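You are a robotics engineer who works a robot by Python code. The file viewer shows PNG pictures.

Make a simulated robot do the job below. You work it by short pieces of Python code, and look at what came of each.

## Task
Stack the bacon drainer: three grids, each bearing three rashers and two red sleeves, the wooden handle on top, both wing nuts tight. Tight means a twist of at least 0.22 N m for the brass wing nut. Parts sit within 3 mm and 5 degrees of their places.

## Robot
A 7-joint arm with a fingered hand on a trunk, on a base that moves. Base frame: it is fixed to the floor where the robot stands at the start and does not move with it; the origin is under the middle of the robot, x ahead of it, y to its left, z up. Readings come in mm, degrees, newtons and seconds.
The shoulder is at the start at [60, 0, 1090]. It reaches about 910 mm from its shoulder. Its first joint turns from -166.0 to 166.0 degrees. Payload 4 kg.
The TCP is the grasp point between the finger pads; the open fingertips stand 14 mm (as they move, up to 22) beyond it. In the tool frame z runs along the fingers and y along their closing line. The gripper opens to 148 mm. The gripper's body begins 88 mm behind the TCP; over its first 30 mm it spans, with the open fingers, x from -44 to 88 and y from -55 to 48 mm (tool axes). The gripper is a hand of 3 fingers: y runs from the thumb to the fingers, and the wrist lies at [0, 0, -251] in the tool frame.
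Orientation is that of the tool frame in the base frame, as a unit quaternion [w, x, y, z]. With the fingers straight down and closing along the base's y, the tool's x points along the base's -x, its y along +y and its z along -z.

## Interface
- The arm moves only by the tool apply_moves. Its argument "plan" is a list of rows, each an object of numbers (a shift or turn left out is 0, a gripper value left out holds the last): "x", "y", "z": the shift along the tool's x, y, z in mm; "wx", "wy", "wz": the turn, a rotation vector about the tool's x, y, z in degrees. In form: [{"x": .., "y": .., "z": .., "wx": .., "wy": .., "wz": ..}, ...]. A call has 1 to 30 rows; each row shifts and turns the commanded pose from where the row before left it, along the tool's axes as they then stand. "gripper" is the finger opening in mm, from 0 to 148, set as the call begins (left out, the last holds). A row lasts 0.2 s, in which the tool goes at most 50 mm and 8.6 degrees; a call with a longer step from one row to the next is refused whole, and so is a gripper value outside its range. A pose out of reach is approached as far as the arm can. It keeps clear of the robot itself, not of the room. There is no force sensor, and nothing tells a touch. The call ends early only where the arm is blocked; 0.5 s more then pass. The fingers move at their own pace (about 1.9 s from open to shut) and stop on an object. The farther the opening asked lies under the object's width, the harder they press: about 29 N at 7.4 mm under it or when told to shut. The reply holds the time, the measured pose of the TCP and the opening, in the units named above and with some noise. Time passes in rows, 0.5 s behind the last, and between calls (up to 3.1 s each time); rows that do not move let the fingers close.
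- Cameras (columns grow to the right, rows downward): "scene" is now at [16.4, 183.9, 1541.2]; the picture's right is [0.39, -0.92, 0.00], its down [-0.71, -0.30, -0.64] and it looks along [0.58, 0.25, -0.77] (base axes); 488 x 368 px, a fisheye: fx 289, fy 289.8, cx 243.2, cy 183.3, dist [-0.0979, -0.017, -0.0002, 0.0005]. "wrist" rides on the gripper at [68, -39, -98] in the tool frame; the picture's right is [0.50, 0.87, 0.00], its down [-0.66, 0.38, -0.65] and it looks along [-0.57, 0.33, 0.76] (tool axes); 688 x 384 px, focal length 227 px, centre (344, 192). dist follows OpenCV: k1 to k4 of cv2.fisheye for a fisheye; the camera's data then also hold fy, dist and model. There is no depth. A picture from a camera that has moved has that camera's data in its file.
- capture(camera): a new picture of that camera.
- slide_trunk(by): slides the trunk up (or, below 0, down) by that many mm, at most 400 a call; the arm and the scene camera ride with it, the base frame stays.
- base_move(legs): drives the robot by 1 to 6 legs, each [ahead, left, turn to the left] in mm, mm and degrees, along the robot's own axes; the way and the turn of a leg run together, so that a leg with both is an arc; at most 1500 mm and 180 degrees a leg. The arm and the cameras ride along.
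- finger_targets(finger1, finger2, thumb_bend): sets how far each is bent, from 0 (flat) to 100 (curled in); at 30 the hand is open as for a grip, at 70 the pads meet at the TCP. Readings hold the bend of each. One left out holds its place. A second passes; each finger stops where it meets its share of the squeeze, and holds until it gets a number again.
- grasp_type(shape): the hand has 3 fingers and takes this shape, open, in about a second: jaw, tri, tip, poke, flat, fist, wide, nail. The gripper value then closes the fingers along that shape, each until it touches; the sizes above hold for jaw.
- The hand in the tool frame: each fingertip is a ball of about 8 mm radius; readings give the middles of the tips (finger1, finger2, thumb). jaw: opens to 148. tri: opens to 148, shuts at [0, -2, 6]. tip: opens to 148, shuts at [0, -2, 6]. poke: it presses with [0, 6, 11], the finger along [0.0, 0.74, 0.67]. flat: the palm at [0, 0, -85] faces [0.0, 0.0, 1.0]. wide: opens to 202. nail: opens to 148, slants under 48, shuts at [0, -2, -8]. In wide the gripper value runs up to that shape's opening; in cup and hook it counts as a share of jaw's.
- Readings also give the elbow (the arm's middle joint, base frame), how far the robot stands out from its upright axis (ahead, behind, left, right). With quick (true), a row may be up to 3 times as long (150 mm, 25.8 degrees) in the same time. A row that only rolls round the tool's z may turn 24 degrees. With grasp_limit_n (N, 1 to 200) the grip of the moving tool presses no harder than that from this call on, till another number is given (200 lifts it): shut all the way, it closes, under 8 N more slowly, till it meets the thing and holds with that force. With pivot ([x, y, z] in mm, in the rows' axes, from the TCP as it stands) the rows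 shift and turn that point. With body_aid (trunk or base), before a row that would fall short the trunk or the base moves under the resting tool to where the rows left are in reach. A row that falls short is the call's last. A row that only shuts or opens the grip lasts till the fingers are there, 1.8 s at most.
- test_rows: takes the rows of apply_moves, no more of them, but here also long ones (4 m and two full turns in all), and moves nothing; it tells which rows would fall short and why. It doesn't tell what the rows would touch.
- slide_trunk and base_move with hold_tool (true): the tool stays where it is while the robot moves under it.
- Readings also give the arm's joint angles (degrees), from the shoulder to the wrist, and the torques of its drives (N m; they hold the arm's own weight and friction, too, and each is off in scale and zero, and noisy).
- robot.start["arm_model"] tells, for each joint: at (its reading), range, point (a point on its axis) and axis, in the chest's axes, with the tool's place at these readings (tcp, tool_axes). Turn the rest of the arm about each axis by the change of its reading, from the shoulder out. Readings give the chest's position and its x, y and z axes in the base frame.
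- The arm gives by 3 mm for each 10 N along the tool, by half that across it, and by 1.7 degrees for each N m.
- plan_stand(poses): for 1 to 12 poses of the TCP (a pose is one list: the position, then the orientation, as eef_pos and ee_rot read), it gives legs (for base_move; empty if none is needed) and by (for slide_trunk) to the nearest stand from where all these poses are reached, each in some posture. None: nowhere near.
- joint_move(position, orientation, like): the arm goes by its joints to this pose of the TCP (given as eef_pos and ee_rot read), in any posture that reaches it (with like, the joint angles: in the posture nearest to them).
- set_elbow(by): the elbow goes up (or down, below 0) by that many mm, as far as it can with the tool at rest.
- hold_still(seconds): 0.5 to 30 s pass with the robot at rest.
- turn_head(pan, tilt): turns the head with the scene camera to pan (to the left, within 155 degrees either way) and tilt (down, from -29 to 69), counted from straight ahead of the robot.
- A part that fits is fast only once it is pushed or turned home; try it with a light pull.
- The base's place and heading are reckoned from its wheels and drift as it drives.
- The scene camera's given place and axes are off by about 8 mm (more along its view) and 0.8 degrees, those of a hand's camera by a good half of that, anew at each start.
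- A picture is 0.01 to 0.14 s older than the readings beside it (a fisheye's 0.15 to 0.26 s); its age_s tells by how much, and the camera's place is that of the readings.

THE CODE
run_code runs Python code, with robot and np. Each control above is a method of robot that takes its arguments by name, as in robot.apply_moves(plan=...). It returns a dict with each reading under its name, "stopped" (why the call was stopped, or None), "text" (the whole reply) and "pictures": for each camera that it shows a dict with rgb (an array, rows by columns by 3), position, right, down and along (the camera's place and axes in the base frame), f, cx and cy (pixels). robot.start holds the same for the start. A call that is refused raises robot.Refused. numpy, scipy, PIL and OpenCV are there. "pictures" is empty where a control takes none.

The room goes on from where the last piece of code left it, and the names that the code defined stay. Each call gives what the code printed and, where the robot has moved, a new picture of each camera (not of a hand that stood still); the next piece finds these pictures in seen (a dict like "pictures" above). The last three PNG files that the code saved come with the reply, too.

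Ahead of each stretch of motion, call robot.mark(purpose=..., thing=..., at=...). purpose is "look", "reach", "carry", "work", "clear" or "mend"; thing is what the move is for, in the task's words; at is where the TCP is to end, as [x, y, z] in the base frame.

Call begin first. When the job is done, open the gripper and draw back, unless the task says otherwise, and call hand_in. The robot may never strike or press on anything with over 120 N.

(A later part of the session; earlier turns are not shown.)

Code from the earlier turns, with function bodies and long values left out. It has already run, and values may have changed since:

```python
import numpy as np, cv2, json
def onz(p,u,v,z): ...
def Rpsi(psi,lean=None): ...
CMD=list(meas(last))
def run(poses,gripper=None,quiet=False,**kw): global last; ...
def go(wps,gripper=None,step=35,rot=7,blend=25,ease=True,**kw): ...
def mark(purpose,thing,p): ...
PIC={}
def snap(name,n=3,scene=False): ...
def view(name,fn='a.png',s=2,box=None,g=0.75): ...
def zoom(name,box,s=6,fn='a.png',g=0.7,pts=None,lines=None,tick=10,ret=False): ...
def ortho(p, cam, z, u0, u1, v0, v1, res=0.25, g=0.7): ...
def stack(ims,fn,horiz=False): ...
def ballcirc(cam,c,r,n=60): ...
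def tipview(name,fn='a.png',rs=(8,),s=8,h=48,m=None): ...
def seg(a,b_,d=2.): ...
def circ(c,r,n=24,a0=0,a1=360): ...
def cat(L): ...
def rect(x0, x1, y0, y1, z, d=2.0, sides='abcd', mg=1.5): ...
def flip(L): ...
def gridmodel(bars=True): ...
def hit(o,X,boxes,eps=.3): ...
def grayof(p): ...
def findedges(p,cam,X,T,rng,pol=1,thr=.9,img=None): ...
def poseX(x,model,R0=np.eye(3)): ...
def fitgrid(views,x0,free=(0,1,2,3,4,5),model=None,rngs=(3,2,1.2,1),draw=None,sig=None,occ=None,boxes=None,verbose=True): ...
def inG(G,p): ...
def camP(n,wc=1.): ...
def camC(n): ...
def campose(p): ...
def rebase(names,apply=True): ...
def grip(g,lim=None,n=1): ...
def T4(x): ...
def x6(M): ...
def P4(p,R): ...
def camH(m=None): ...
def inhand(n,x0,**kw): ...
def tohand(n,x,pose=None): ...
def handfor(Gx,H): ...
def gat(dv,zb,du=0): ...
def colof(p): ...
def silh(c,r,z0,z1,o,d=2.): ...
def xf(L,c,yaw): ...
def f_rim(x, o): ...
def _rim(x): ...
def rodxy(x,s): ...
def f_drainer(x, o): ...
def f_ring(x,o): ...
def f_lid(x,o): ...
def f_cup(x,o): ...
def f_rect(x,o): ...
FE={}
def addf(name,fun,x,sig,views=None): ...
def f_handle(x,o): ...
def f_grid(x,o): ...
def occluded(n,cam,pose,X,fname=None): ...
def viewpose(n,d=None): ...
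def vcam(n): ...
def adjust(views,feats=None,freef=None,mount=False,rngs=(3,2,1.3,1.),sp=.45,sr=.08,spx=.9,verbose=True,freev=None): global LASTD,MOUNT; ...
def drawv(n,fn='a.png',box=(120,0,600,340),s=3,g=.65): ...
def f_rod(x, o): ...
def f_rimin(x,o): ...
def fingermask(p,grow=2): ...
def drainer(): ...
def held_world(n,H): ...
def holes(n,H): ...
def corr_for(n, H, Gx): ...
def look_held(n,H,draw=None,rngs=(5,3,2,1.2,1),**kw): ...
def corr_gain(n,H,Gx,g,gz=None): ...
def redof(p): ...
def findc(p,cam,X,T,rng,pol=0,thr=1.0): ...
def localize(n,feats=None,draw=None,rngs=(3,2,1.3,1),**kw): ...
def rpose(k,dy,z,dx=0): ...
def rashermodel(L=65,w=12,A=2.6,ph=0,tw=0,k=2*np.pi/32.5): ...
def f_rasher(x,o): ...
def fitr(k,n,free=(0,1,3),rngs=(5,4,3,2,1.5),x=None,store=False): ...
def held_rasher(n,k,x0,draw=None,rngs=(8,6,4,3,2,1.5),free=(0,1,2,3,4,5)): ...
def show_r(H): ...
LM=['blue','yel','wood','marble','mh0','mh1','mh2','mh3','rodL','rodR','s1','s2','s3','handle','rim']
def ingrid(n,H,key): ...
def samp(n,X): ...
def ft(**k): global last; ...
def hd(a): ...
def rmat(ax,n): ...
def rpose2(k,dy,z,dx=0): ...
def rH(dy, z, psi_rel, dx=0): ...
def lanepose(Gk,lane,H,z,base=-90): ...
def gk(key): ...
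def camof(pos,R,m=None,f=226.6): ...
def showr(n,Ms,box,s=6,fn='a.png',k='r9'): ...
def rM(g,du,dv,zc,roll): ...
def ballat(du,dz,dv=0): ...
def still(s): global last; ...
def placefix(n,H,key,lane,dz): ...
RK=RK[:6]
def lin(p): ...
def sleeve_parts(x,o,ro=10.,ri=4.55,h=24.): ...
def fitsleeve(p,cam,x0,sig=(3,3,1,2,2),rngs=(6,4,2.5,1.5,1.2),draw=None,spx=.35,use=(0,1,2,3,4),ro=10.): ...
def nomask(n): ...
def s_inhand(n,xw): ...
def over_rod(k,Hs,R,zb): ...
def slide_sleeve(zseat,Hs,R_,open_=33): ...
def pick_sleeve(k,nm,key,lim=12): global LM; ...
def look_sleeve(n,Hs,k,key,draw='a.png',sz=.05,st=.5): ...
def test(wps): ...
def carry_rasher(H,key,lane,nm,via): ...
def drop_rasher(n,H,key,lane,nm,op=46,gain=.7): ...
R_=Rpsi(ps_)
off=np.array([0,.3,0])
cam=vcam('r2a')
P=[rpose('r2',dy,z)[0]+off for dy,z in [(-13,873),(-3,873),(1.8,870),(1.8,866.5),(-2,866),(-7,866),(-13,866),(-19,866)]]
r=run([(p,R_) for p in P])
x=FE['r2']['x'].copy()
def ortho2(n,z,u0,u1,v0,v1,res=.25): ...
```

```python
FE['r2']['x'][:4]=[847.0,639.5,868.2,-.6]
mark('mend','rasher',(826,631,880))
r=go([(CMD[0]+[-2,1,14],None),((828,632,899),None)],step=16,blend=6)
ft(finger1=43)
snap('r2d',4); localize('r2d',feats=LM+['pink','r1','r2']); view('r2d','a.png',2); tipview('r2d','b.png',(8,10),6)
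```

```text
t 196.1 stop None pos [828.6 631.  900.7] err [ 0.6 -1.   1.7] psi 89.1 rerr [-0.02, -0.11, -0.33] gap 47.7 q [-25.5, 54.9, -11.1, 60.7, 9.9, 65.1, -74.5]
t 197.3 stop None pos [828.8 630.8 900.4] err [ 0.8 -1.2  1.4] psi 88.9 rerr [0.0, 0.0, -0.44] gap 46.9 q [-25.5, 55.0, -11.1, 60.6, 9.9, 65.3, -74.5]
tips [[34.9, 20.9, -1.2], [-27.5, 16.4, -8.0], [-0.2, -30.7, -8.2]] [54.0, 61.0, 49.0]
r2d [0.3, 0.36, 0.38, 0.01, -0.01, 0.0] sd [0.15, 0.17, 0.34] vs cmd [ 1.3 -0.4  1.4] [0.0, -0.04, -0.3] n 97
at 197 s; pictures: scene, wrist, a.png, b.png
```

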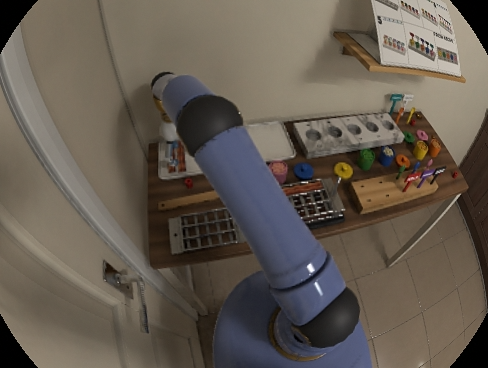

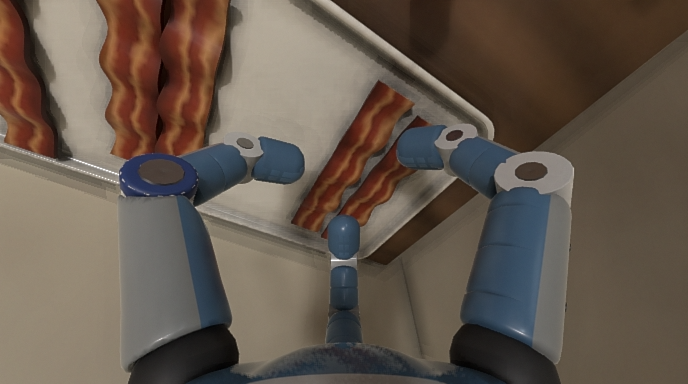

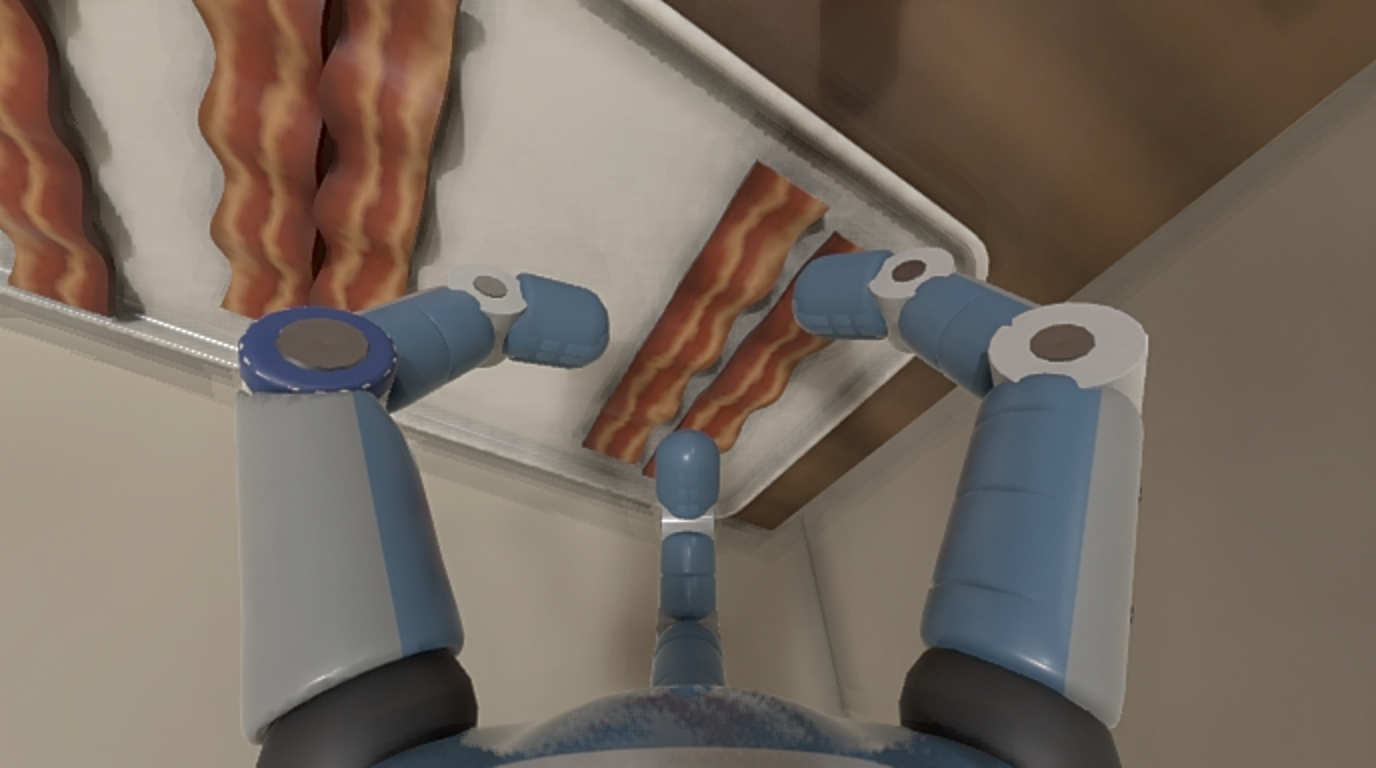

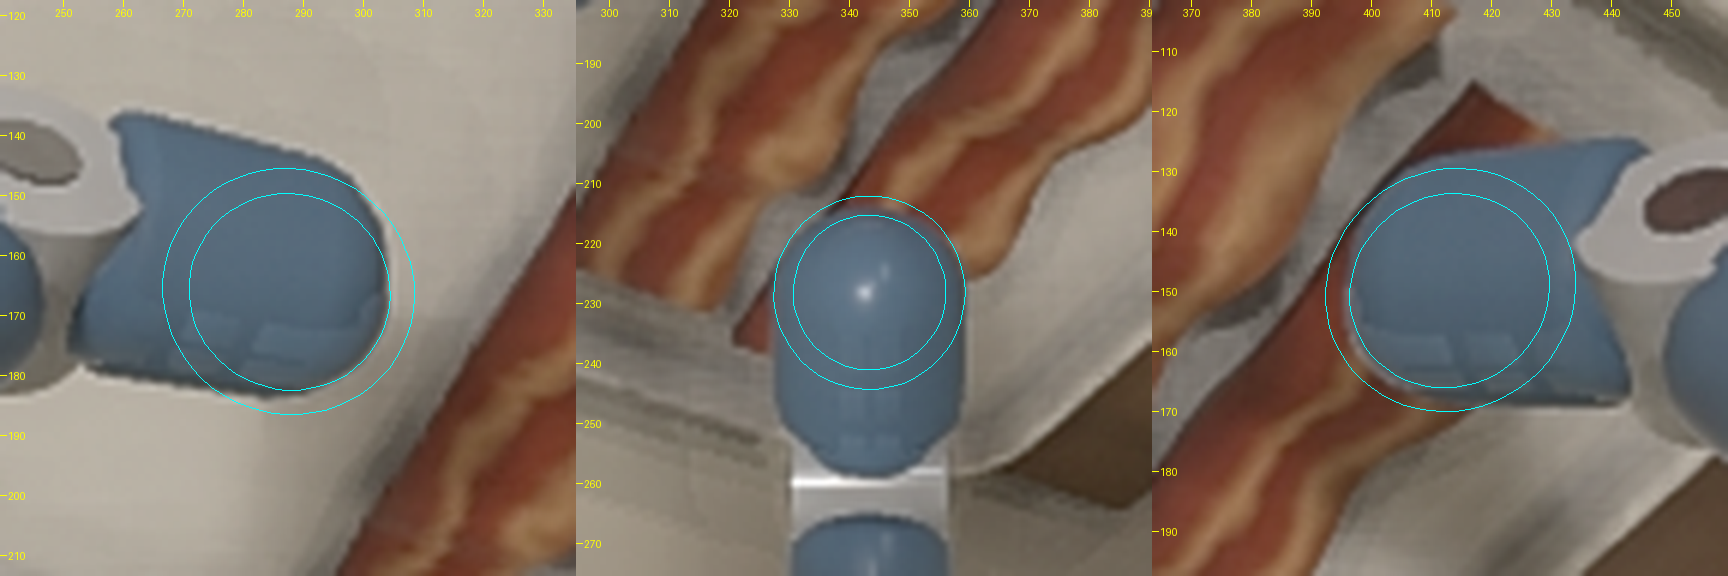

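```python
c=CMD[0].copy()
r=run([(c+[0,0,-1.2*i],R_) for i in range(1,6)]); print(r['fingertips'],r['bend'])
snap('r2e',4); localize('r2e',feats=LM+['pink','r1','r2'])
def tipw(n,i): p,R=viewpose(n); return p+R@PIC[n]['tips'][i]
print(tipw('r2e',0)); zoom('r2e',(330,40,560,240),6,'a.png',lines=[ballcirc(camof(np.zeros(3),np.eye(3)),PIC['r2e']['tips'][0],9)])
```

```text
t 198.8 stop None pos [828.6 632.1 895.7] err [0.6 0.1 2.7] psi 88.9 rerr [0.0, 0.0, -0.44] gap 56.9 q [-25.4, 55.2, -11.0, 61.0, 9.9, 64.6, -74.5]
[[44.1, 25.6, 3.4], [-27.5, 16.4, -8.0], [-0.2, -30.7, -8.2]] [48.0, 61.0, 46.0]
r2e [0.08, 0.13, 0.22, 0.01, -0.0, -0.01] sd [0.16, 0.18, 0.33] vs cmd [ 0.8 -0.4  2.2] [-0.04, -0.02, -0.34] n 88
[785.1 657.9 891.8]
at 199 s; pictures: scene, wrist, a.png
```

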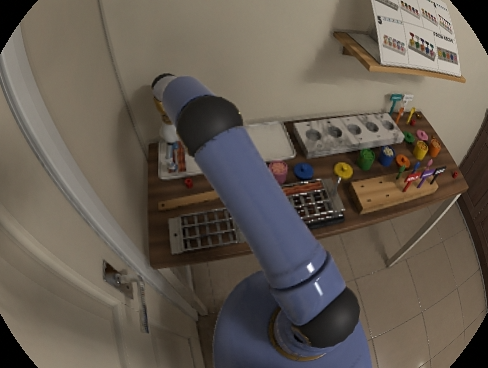

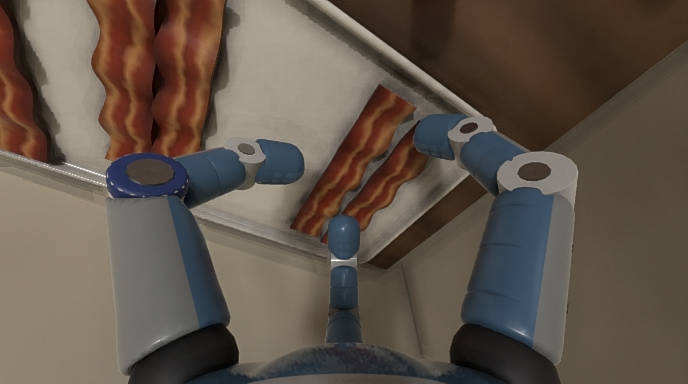

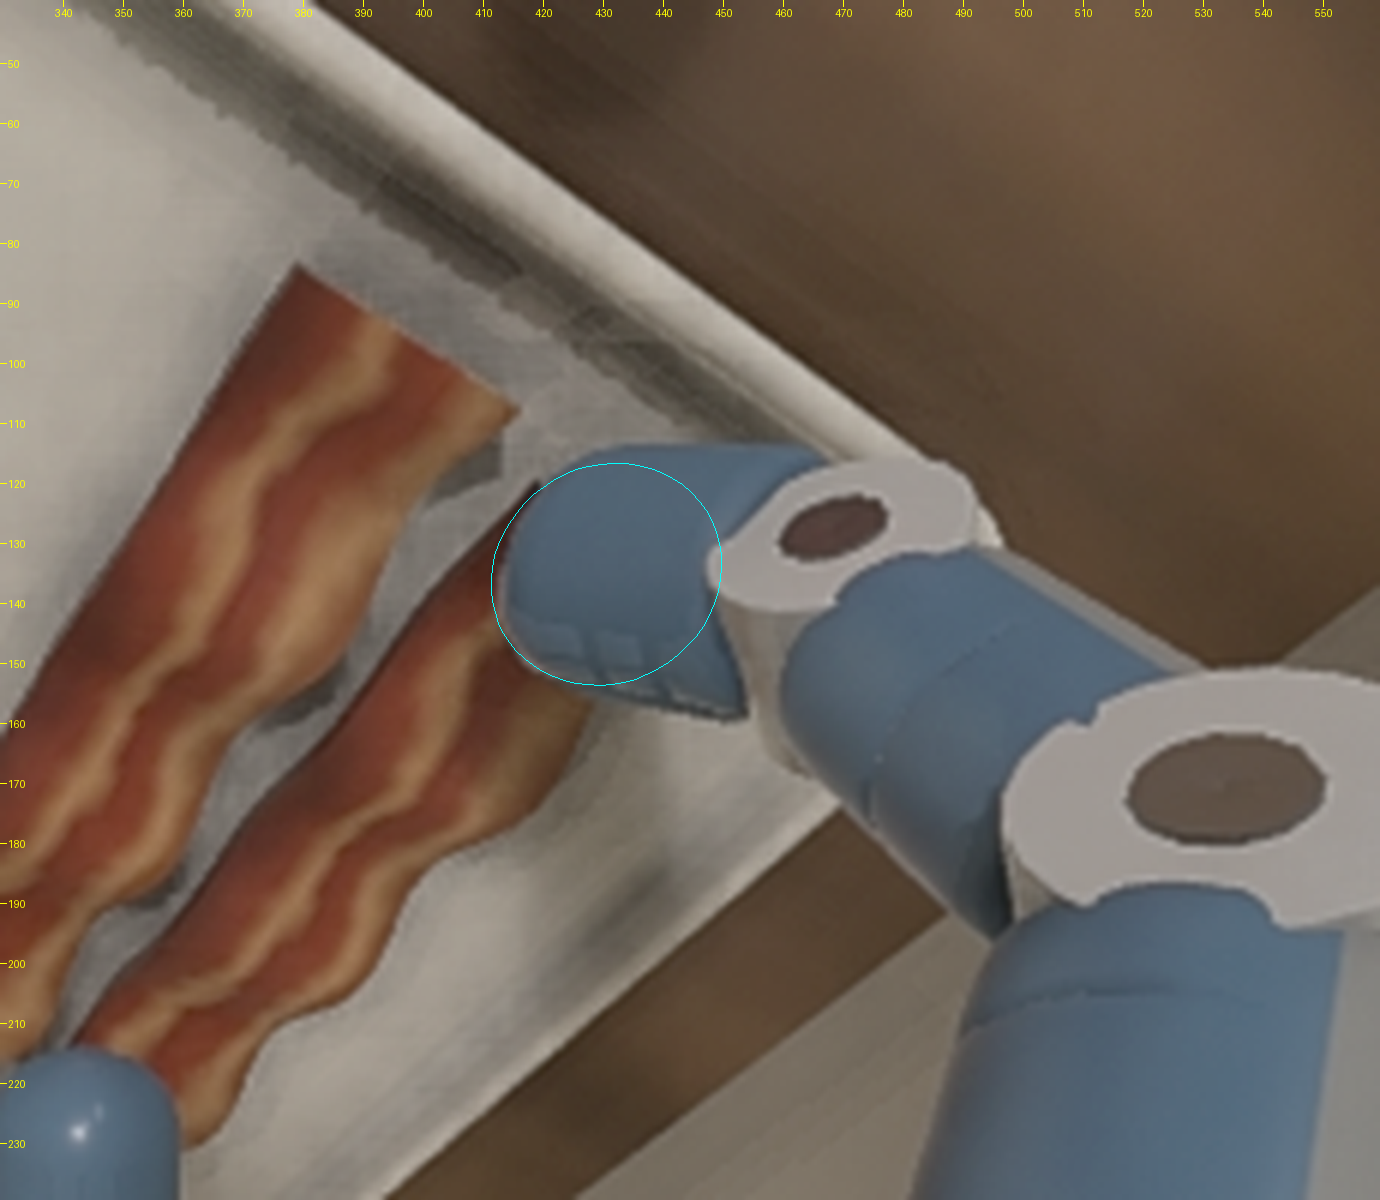

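```python
c=CMD[0].copy()
r=run([(c+[-.1*i,0,-.9*i],R_) for i in range(1,6)]); print(r['fingertips'],r['bend'])
snap('r2f',4); localize('r2f',feats=LM+['pink','r1','r2'])
print(tipw('r2f',0)); zoom('r2f',(130,40,590,280),3,'a.png',lines=[ballcirc(camof(np.zeros(3),np.eye(3)),t,9) for t in PIC['r2f']['tips']])
```

```text
t 200.1 stop None pos [828.3 631.4 891.6] err [ 0.8 -0.6  3.1] psi 88.9 rerr [0.0, 0.0, -0.44] gap 64.0 q [-25.4, 55.4, -10.9, 61.5, 9.9, 63.9, -74.6]
[[50.0, 29.2, 5.5], [-27.5, 16.4, -8.0], [-0.2, -30.7, -8.2]] [43.0, 61.0, 43.0]
r2f [-0.22, -0.08, 0.13, 0.0, -0.01, -0.01] sd [0.16, 0.17, 0.31] vs cmd [ 0.4 -0.8  2.5] [-0.01, 0.01, -0.3] n 99
[778.4 661.2 885.5]
at 200 s; pictures: scene, wrist, a.png
```

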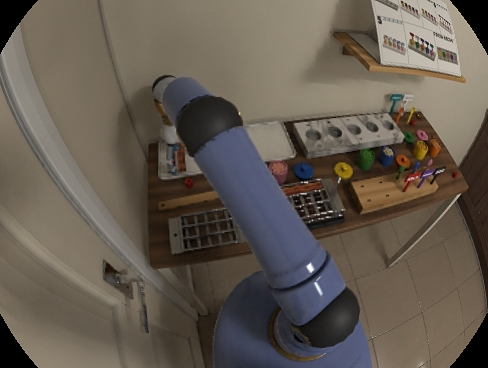

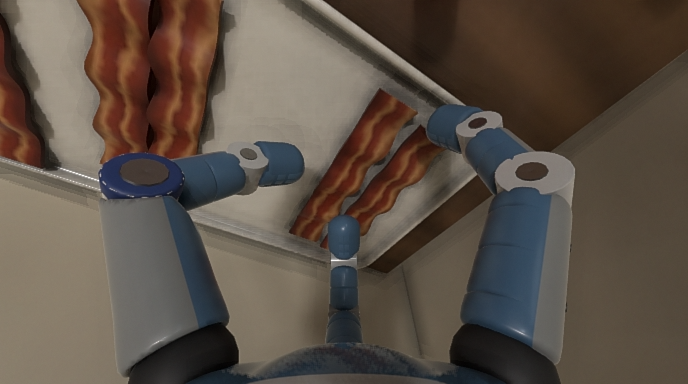

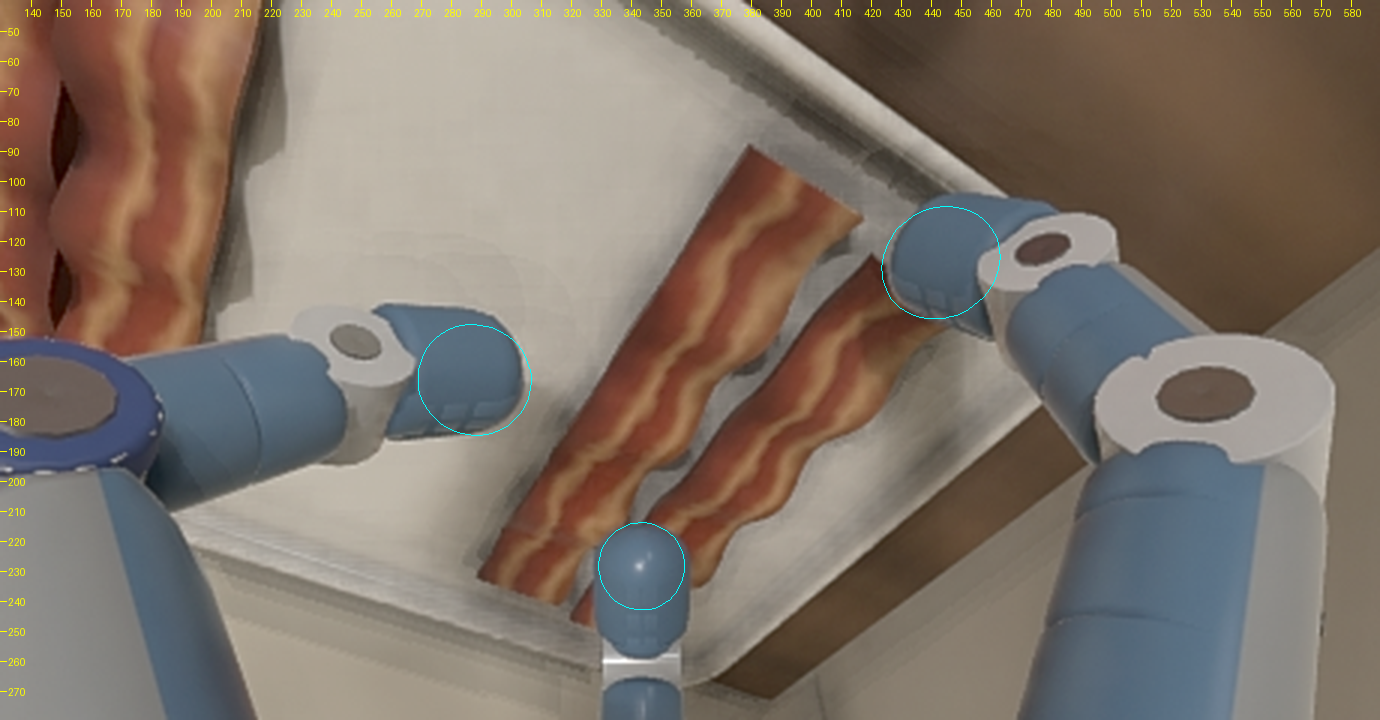

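```python
o_=tipw('r2f',0)-CMD[0]; print(o_)
B=[(779.2,660.5,879),(779.2,660,875.5),(779.2,655.5,875.5),(780,651,875),(783,647.5,874.5),(790,646.3,874),(802,646,873.8)]
r=run([(np.array(q)-o_,R_) for q in B]); print(r['fingertips'],r['joint torques'])
snap('r2g',4); localize('r2g',feats=LM+['pink','r1'])
print(tipw('r2g',0)); zoom('r2g',(130,0,590,280),3,'a.png')
```

```text
[-49.1  29.2  -3. ]
t 202.0 stop None pos [850.4 616.8 879.8] err [-0.7 -0.1  3. ] psi 88.9 rerr [-0.11, 0.02, -0.44] gap 64.0 q [-22.6, 60.1, -10.4, 54.1, 9.8, 66.5, -75.9]
[[50.0, 29.2, 5.5], [-27.5, 16.4, -8.0], [-0.2, -30.7, -8.2]] [0.52, -19.64, -1.01, -6.1, 0.02, -0.02, -0.02]
r2g [0.21, 0.02, 0.21, 0.01, -0.01, -0.01] sd [0.36, 0.3, 0.32] vs cmd [-0.1 -0.5  2.8] [-0.05, 0.02, -0.3] n 36
[801.5 646.3 874.1]
at 202 s; pictures: scene, wrist, a.png
```

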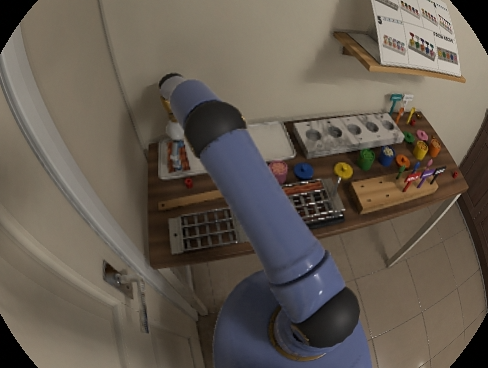

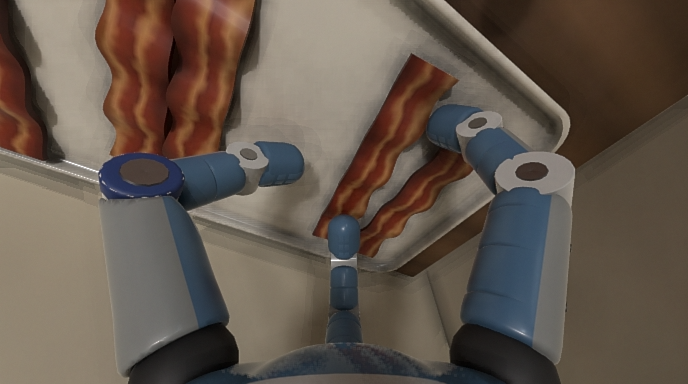

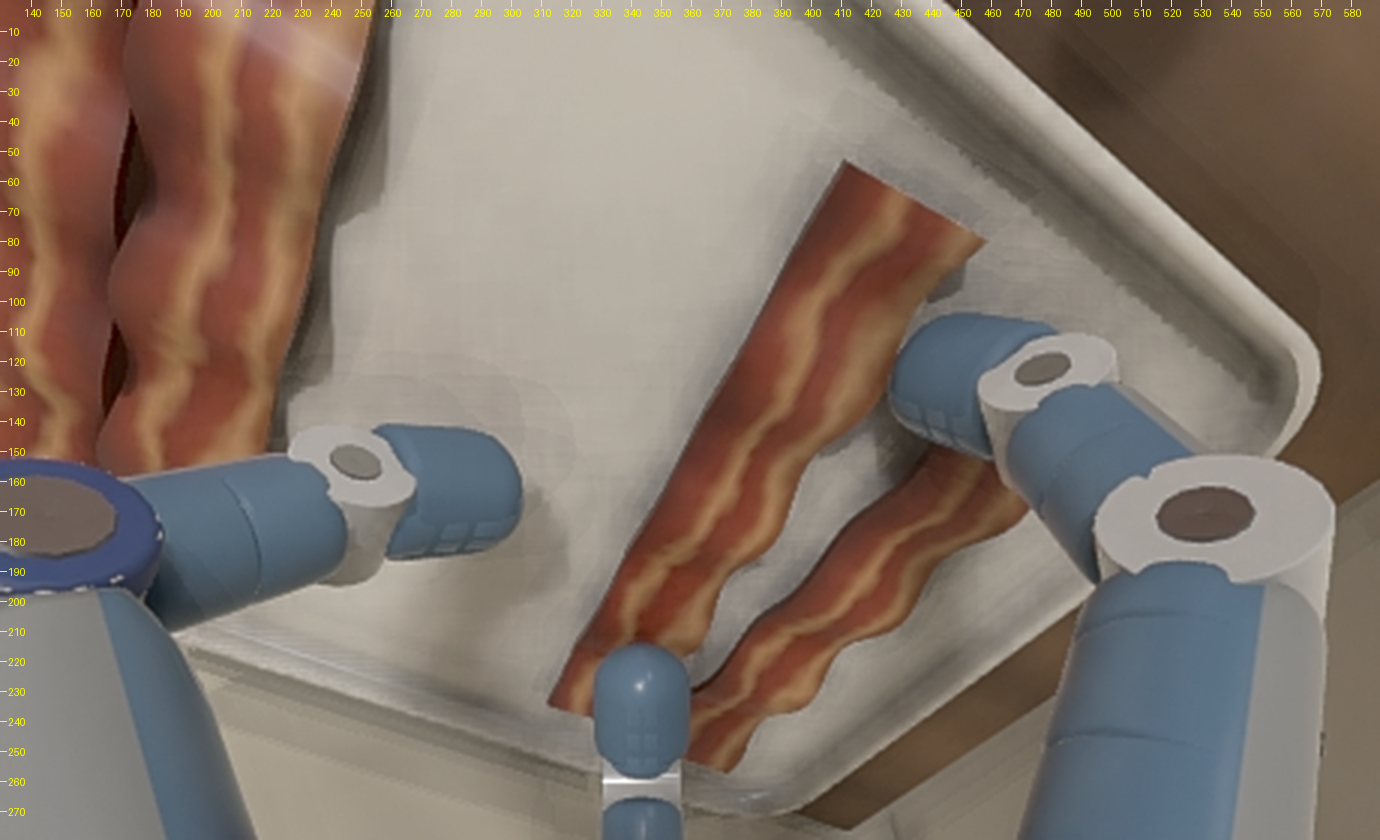

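```python
def rfromcorners(k,n,a,b_,c,z=871):
    cam=vcam(n); A_,B_,C_=[onz(cam,*q,z) for q in (a,b_,c)]   # near right, near left, far right
    yaw=np.degrees(np.arctan2(C_[1]-A_[1],C_[0]-A_[0])); x=FE[k]['x'].copy(); x[:2]=((A_+B_)/2+65.5*hd(yaw))[:2]; x[3]=yaw; print('corners',x[:4])
    return fitr(k,n,x=x,rngs=(4,3,2,1.5))
x=rfromcorners('r2','r2g',(411,53),(458,80),(312,235)); print(x[:4],fitr('r1','r2g')[:4]); FE['r2']['x']=x
ortho2('r2g',871,750,960,590,720,.22).save('a.png')
zoom('r2g',(180,200,480,345),4,'b.png')
```

```text
corners [848.2 631.2 868.2   5.4]
[848.7 631.4 868.2   5.3] [849.5 669.3 869.4  -0.9]
at 202 s; pictures: a.png, b.png
```

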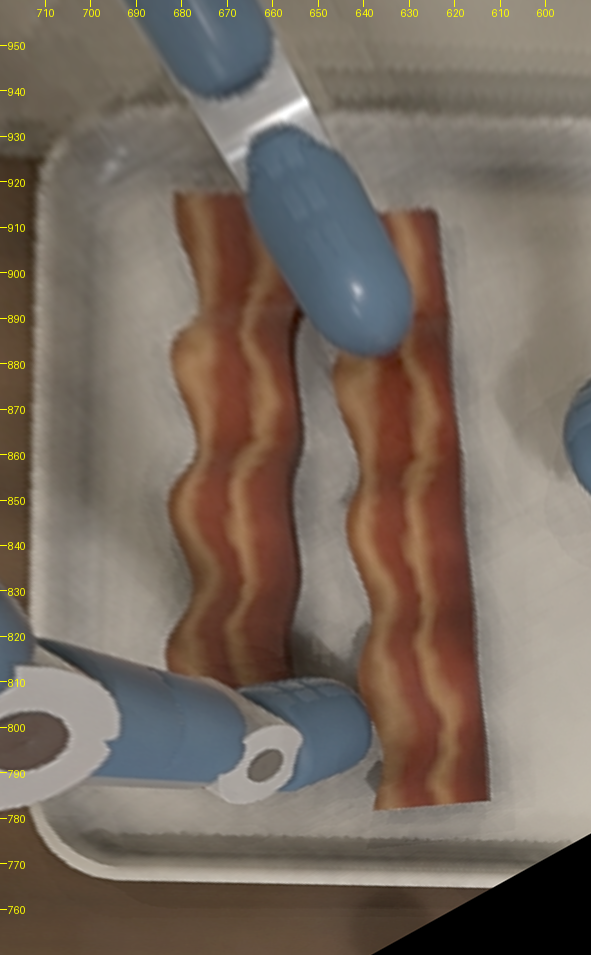

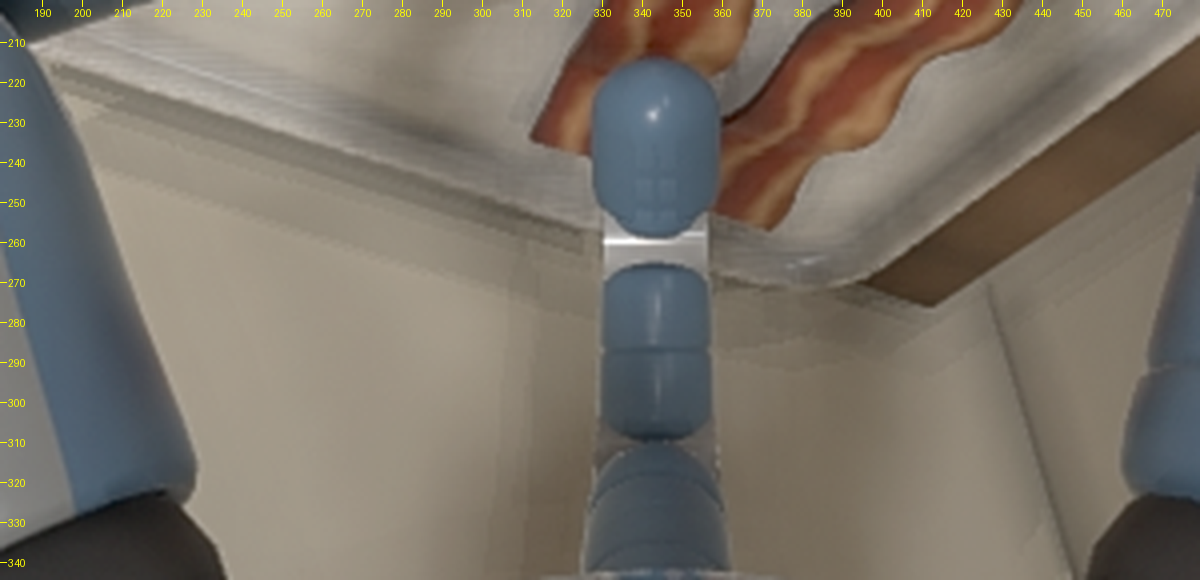

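```python
t1=np.array([50,29.2,5.5]); e_=viewpose('r2g')[0]-CMD[0]
B=[(804,645.8,82),(807,645.5,74),(811,645.3,66),(818,645,58),(826,644.7,50),(834,644.3,42),(841,643.5,35),(847,641,29),(848,636,29),(848.5,632,29)]
poses=[(np.array([u,v,874.3])-Rpsi(a)@t1-[0,0,2.3],Rpsi(a)) for u,v,a in B]
mark('work','rasher',poses[-1][0])
r=run(poses); print(r['fingertips'],r['joint torques'])
snap('r2h',4); localize('r2h',feats=LM+['pink','r1'])
print(tipw('r2h',0)); ortho2('r2h',871,750,960,560,720,.22).save('a.png')
```

```text
t 204.5 stop None pos [846.1 573.7 879.3] err [-1.1 -0.4  1.8] psi 28.9 rerr [0.09, -0.24, -0.12] gap 64.5 q [-25.4, 58.0, -22.9, 61.4, 21.6, 64.3, -25.9]
[[50.0, 29.2, 5.5], [-27.5, 16.4, -8.0], [-0.2, -30.7, -8.2]] [0.26, -18.54, -2.34, -6.12, -0.03, 0.11, 0.06]
r2h [-0.25, -0.01, 0.29, -0.03, -0.01, -0.06] sd [0.32, 0.21, 0.24] vs cmd [-0.7 -0.6  1.4] [0.02, -0.14, -0.14] n 65
[847.9 631.4 873.4]
at 204 s; pictures: scene, wrist, a.png
```

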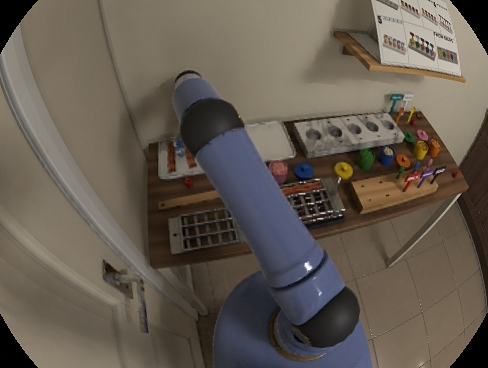

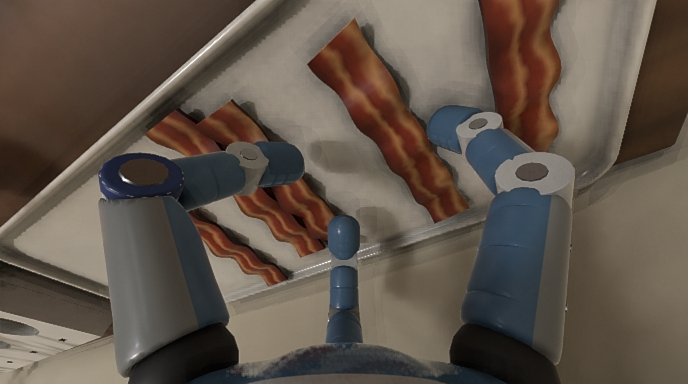

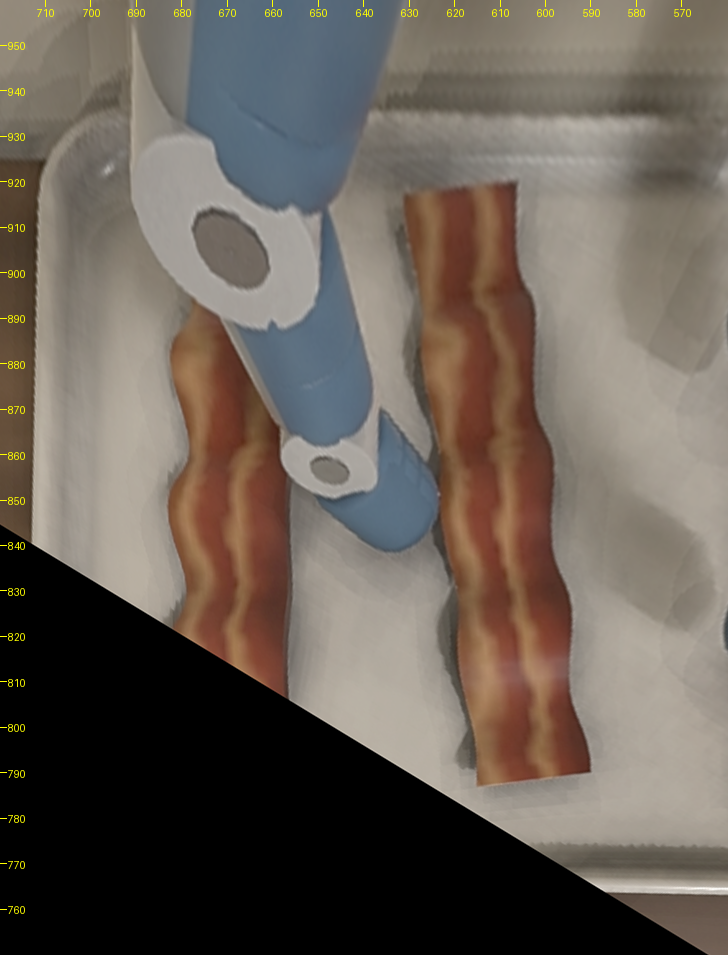

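```python
x=rfromcorners('r2','r2h',(307,64),(354,19),(437,222)); print(x[:4]); FE['r2']['x']=x
p,ps_=rpose('r2',7,890); c=CMD[0].copy()
mark('reach','rasher',rpose('r2',7,863)[0])
r=go([(c+[0,2,17],None),(p+[0,0,6],ps_-10),(p,ps_)],step=12,rot=8,blend=6,gripper=46,grasp_limit_n=12); print(r['shape'],r['fingertips'])
snap('r2i',4); localize('r2i',feats=LM+['pink','r1','r5','r6']); print(fitr('r2','r2i',store=True)[:4]); drawv('r2i','a.png')
```

```text
corners [853.7 611.7 868.2   8. ]
[854.3 610.8 868.2   7.3]
t 207.1 stop None pos [852.5 616.8 891.6] err [-0.9 -0.9  1.6] psi 97.2 rerr [-0.21, 0.15, -0.17] gap 47.1 q [-21.5, 59.8, -8.3, 52.1, 7.6, 68.7, -83.0]
nail [[26.4, 14.9, -8.2], [-27.5, 16.4, -8.0], [0.1, -30.1, -7.3]]
r2i [0.14, -0.11, 0.04, -0.01, 0.0, 0.01] sd [0.28, 0.17, 0.19] vs cmd [-0.2 -1.3  1.2] [-0.15, 0.08, -0.13] n 47
[854.1 611.7 868.2   7.2]
at 207 s; pictures: scene, wrist, a.png
```

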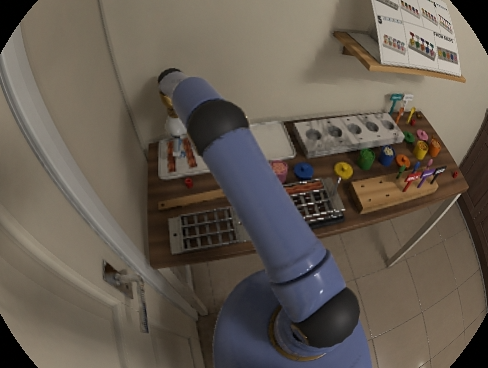

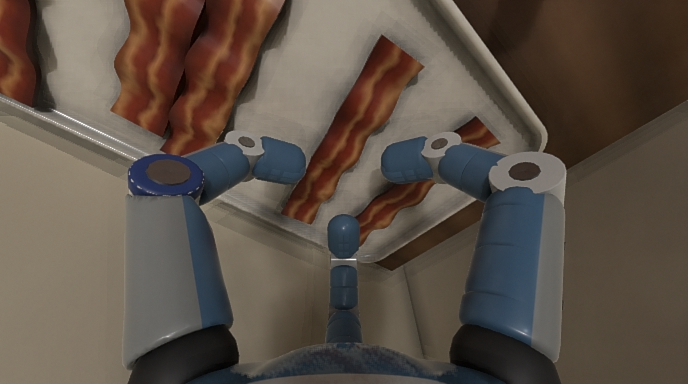

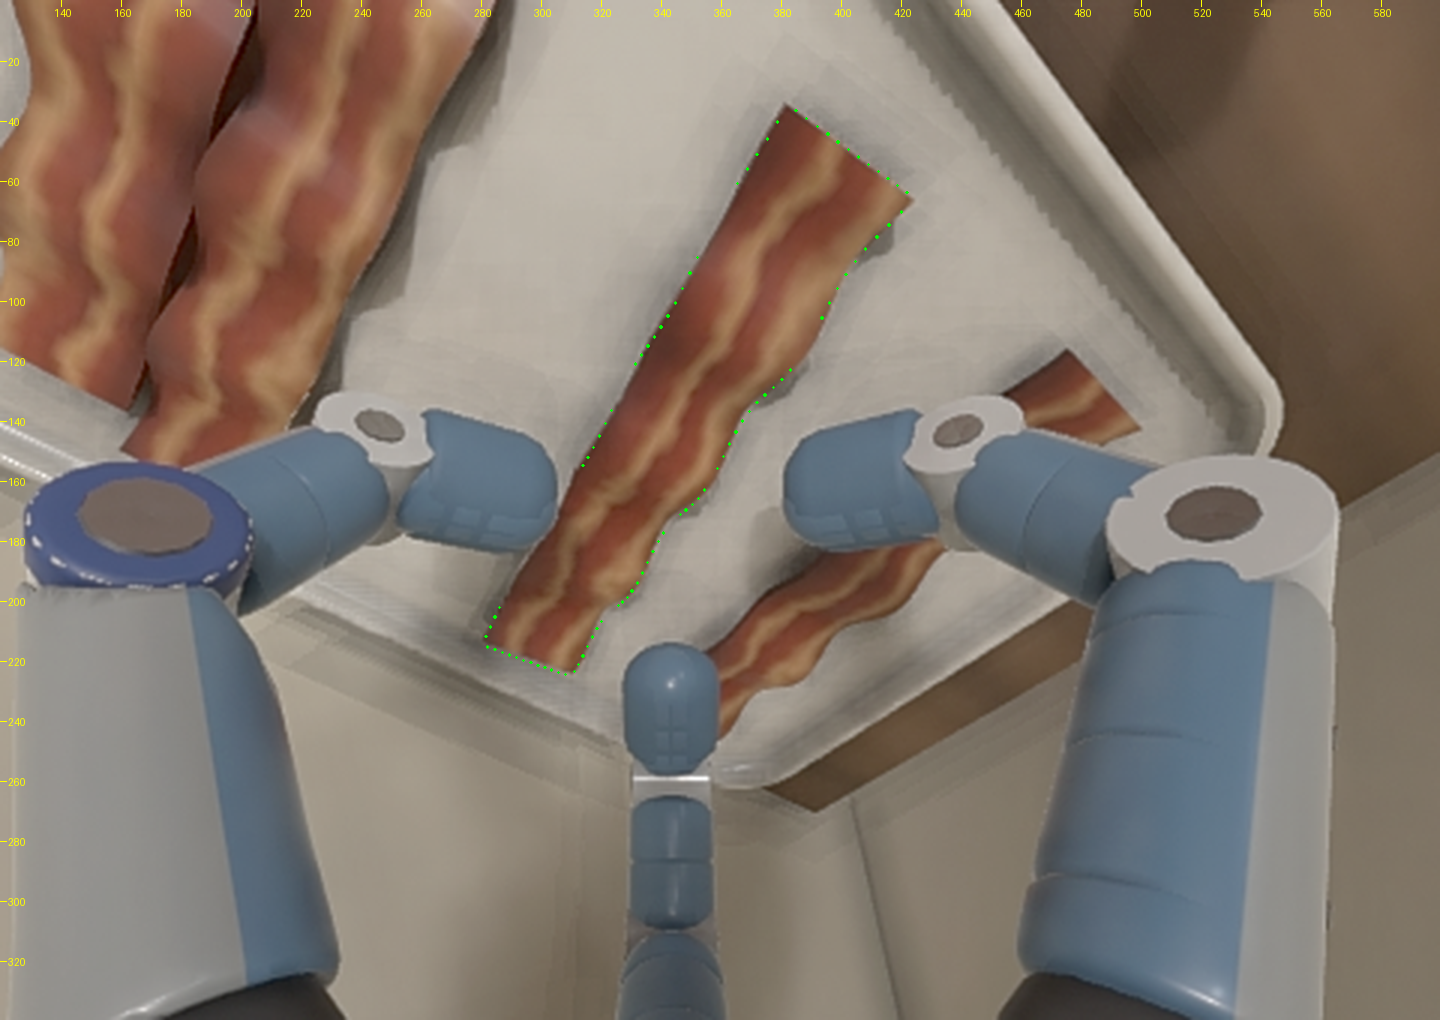

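```python
def pick_rasher(k,nm,key,lane,zc=862.4,dy=7,off=(0,.6,0)):
    global RK
    p,ps_=rpose(k,dy,zc); p=p+off; R_=Rpsi(ps_); z0=CMD[0][2]
    r=run([(np.r_[p[:2],z],R_) for z in (z0-.35*(z0-zc),zc+.3*(z0-zc),zc+2.5,zc)]); print(r['fingertips'],r['joint torques'])
    r=run([(p,R_)]*3,gripper=0,grasp_limit_n=3.5); print(r['fingertips'],r['joint torques'])
    FE['rX']=dict(FE.pop(k),views=[]); RK=[q for q in RK if q!=k]
    snap(nm+'p',3); H=held_rasher(nm+'p','rX',rH(-6.5,4.3,0)); show_r(H)
    tp,tps=lanepose(gk(key),lane,H,gk(key)[2]+12); mark('carry','rasher',tp)
    r=run([(p+[0,0,dz],R_) for dz in (-2.5,-2.5,3,10,18)]); print(r['fingertips'],r['joint torques'])
    snap(nm+'q',3); H=held_rasher(nm+'q','rX',np.r_[H[:2],4.5,H[3:]]); show_r(H)
    stack([zoom(n,(230,20,480,280),3,ret=True) for n in (nm+'p',nm+'q')],'a.png',True); return H
FE['r2']['x'][:2]=[854.2,611.4]
H=pick_rasher('r2','r2','G2',0)
```

```text
t 208.3 stop None pos [854.3 618.4 863.5] err [ 1.  -0.6  1.1] psi 97.1 rerr [-0.1, 0.13, -0.14] gap 47.2 q [-22.4, 62.2, -10.0, 52.8, 9.6, 65.8, -83.7]
[[26.4, 14.9, -8.2], [-26.7, 15.0, -8.0], [0.1, -30.1, -7.3]] [0.49, -19.98, -0.98, -6.42, -0.07, 0.06, 0.06]
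t 209.8 stop None pos [854.3 618.2 863.7] err [ 1.  -0.7  1.3] psi 97.1 rerr [-0.1, 0.13, -0.14] gap 29.8 q [-22.4, 62.2, -10.0, 52.7, 9.6, 65.8, -83.7]
[[17.9, 12.6, -8.7], [-15.9, 10.8, -7.6], [-0.6, -26.9, -8.5]] [0.3, -19.7, -0.94, -6.2, 0.01, 0.04, 0.02]
rasher in hand [-6.83, 0.62, 3.27, 0.45, -0.78, -90.76] n 73 med 0.33
yaw -90.8 pitch 0.2 roll 0.8
t 211.3 stop None pos [854.  618.9 883.3] err [ 0.7 -0.   2.9] psi 97.1 rerr [-0.1, 0.13, -0.14] gap 29.5 q [-22.4, 60.7, -10.0, 52.3, 9.3, 67.8, -83.4]
[[17.8, 11.9, -9.7], [-15.9, 10.8, -7.6], [-0.6, -26.9, -8.5]] [0.49, -19.83, -0.95, -6.58, -0.02, 0.11, 0.03]
rasher in hand [-7.15, 0.62, 3.41, 0.69, -1.97, -90.06] n 76 med 0.32
yaw -90.1 pitch 0.8 roll 1.7
at 211 s; pictures: scene, wrist, a.png
```

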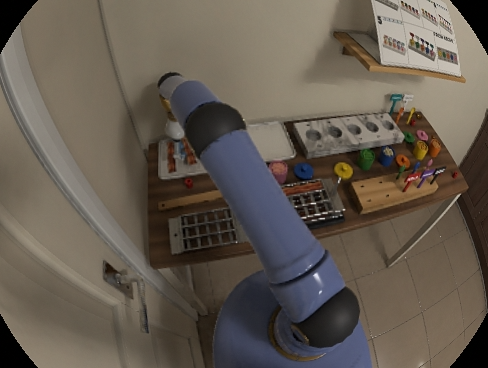

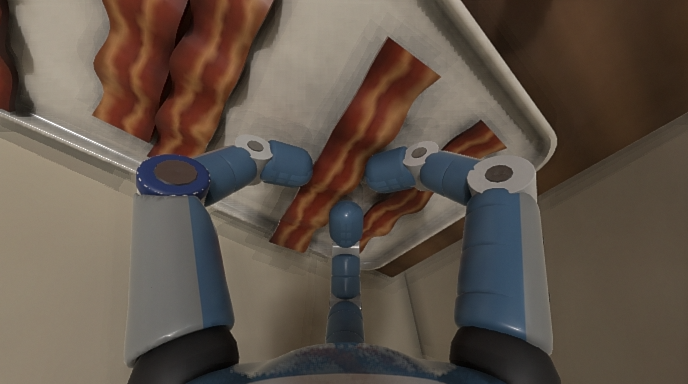

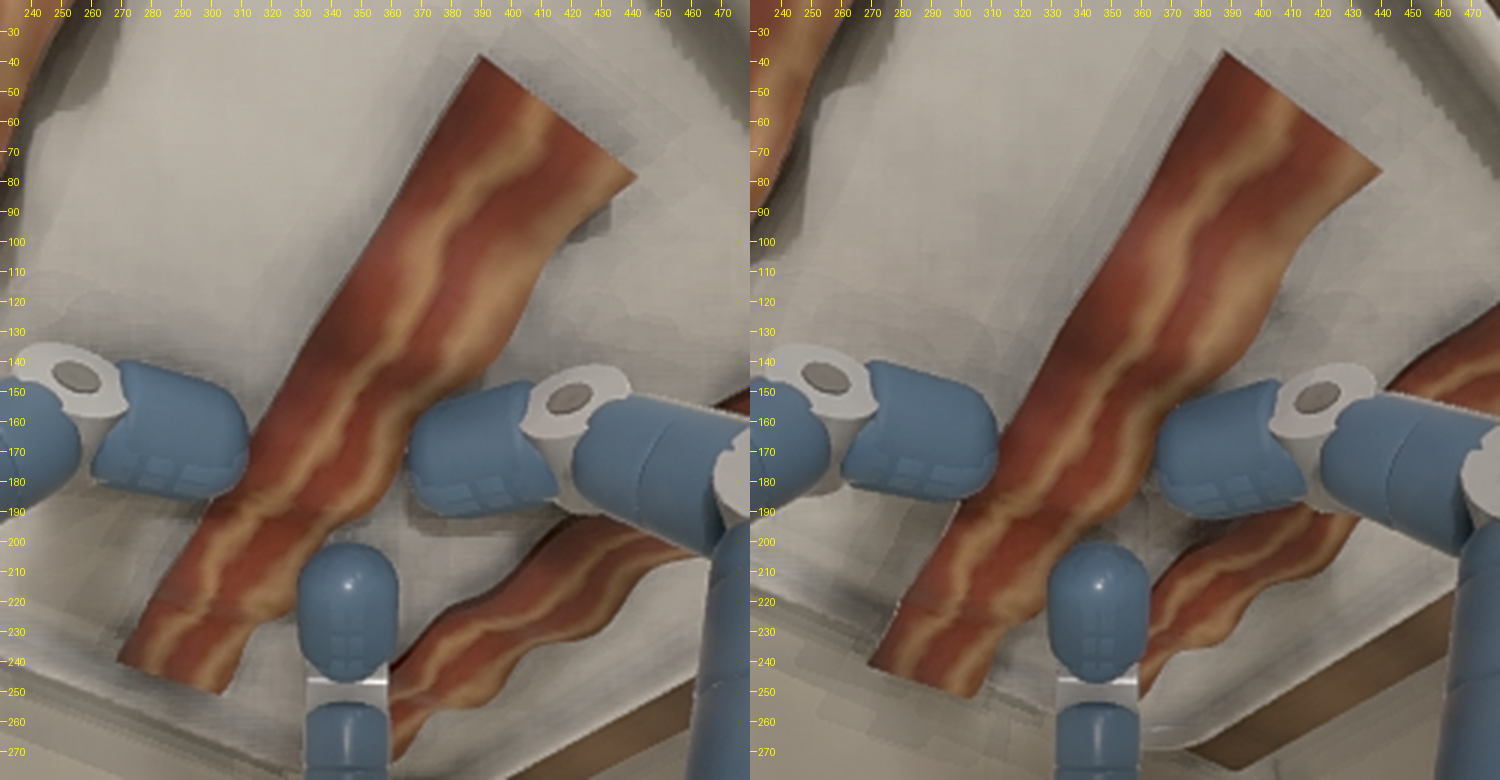

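```python
H=np.array([-7.2,.6,3.7,0,0,-90.1])
H2=carry_rasher(H,'G2',0,'r2k',[(838,590,922,90),(760,455,52)])
```

```text
[585.  336.9 929.9] -1.239605523005153
t 215.0 stop None pos [584.  335.1 930.8] err [-0.9 -1.8  0.9] psi -1.4 rerr [0.28, -0.23, -0.2] gap 29.4 q [-19.6, 15.0, -39.3, 129.1, 15.3, 40.2, -29.4]
[[17.8, 10.7, -8.9], [-16.8, 10.8, -9.1], [-0.6, -26.9, -8.5]]
rasher in hand [-7.14, 1.16, 3.7, 0.77, -5.77, -90.84] n 56 med 0.26
yaw -91.0 pitch 3.1 roll 4.2
r2k [0.16, -0.06, -0.06, 0.01, -0.03, -0.02] sd [0.11, 0.28, 0.24] vs cmd [-0.7 -1.7  0.7] [0.21, -0.13, -0.14] n 161
r2k [0.04, 0.16, 0.22, 0.06, -0.05, -0.03] sd [0.11, 0.19, 0.16] vs cmd [-0.8 -1.5  1. ] [0.25, -0.14, -0.15] n 388
G2 [578.25, 337.63, 908.21, -1.29] med 0.24
in grid [-1.2, -0.8, 26.4] yaw -1.1
at 215 s; pictures: scene, wrist, a.png
```

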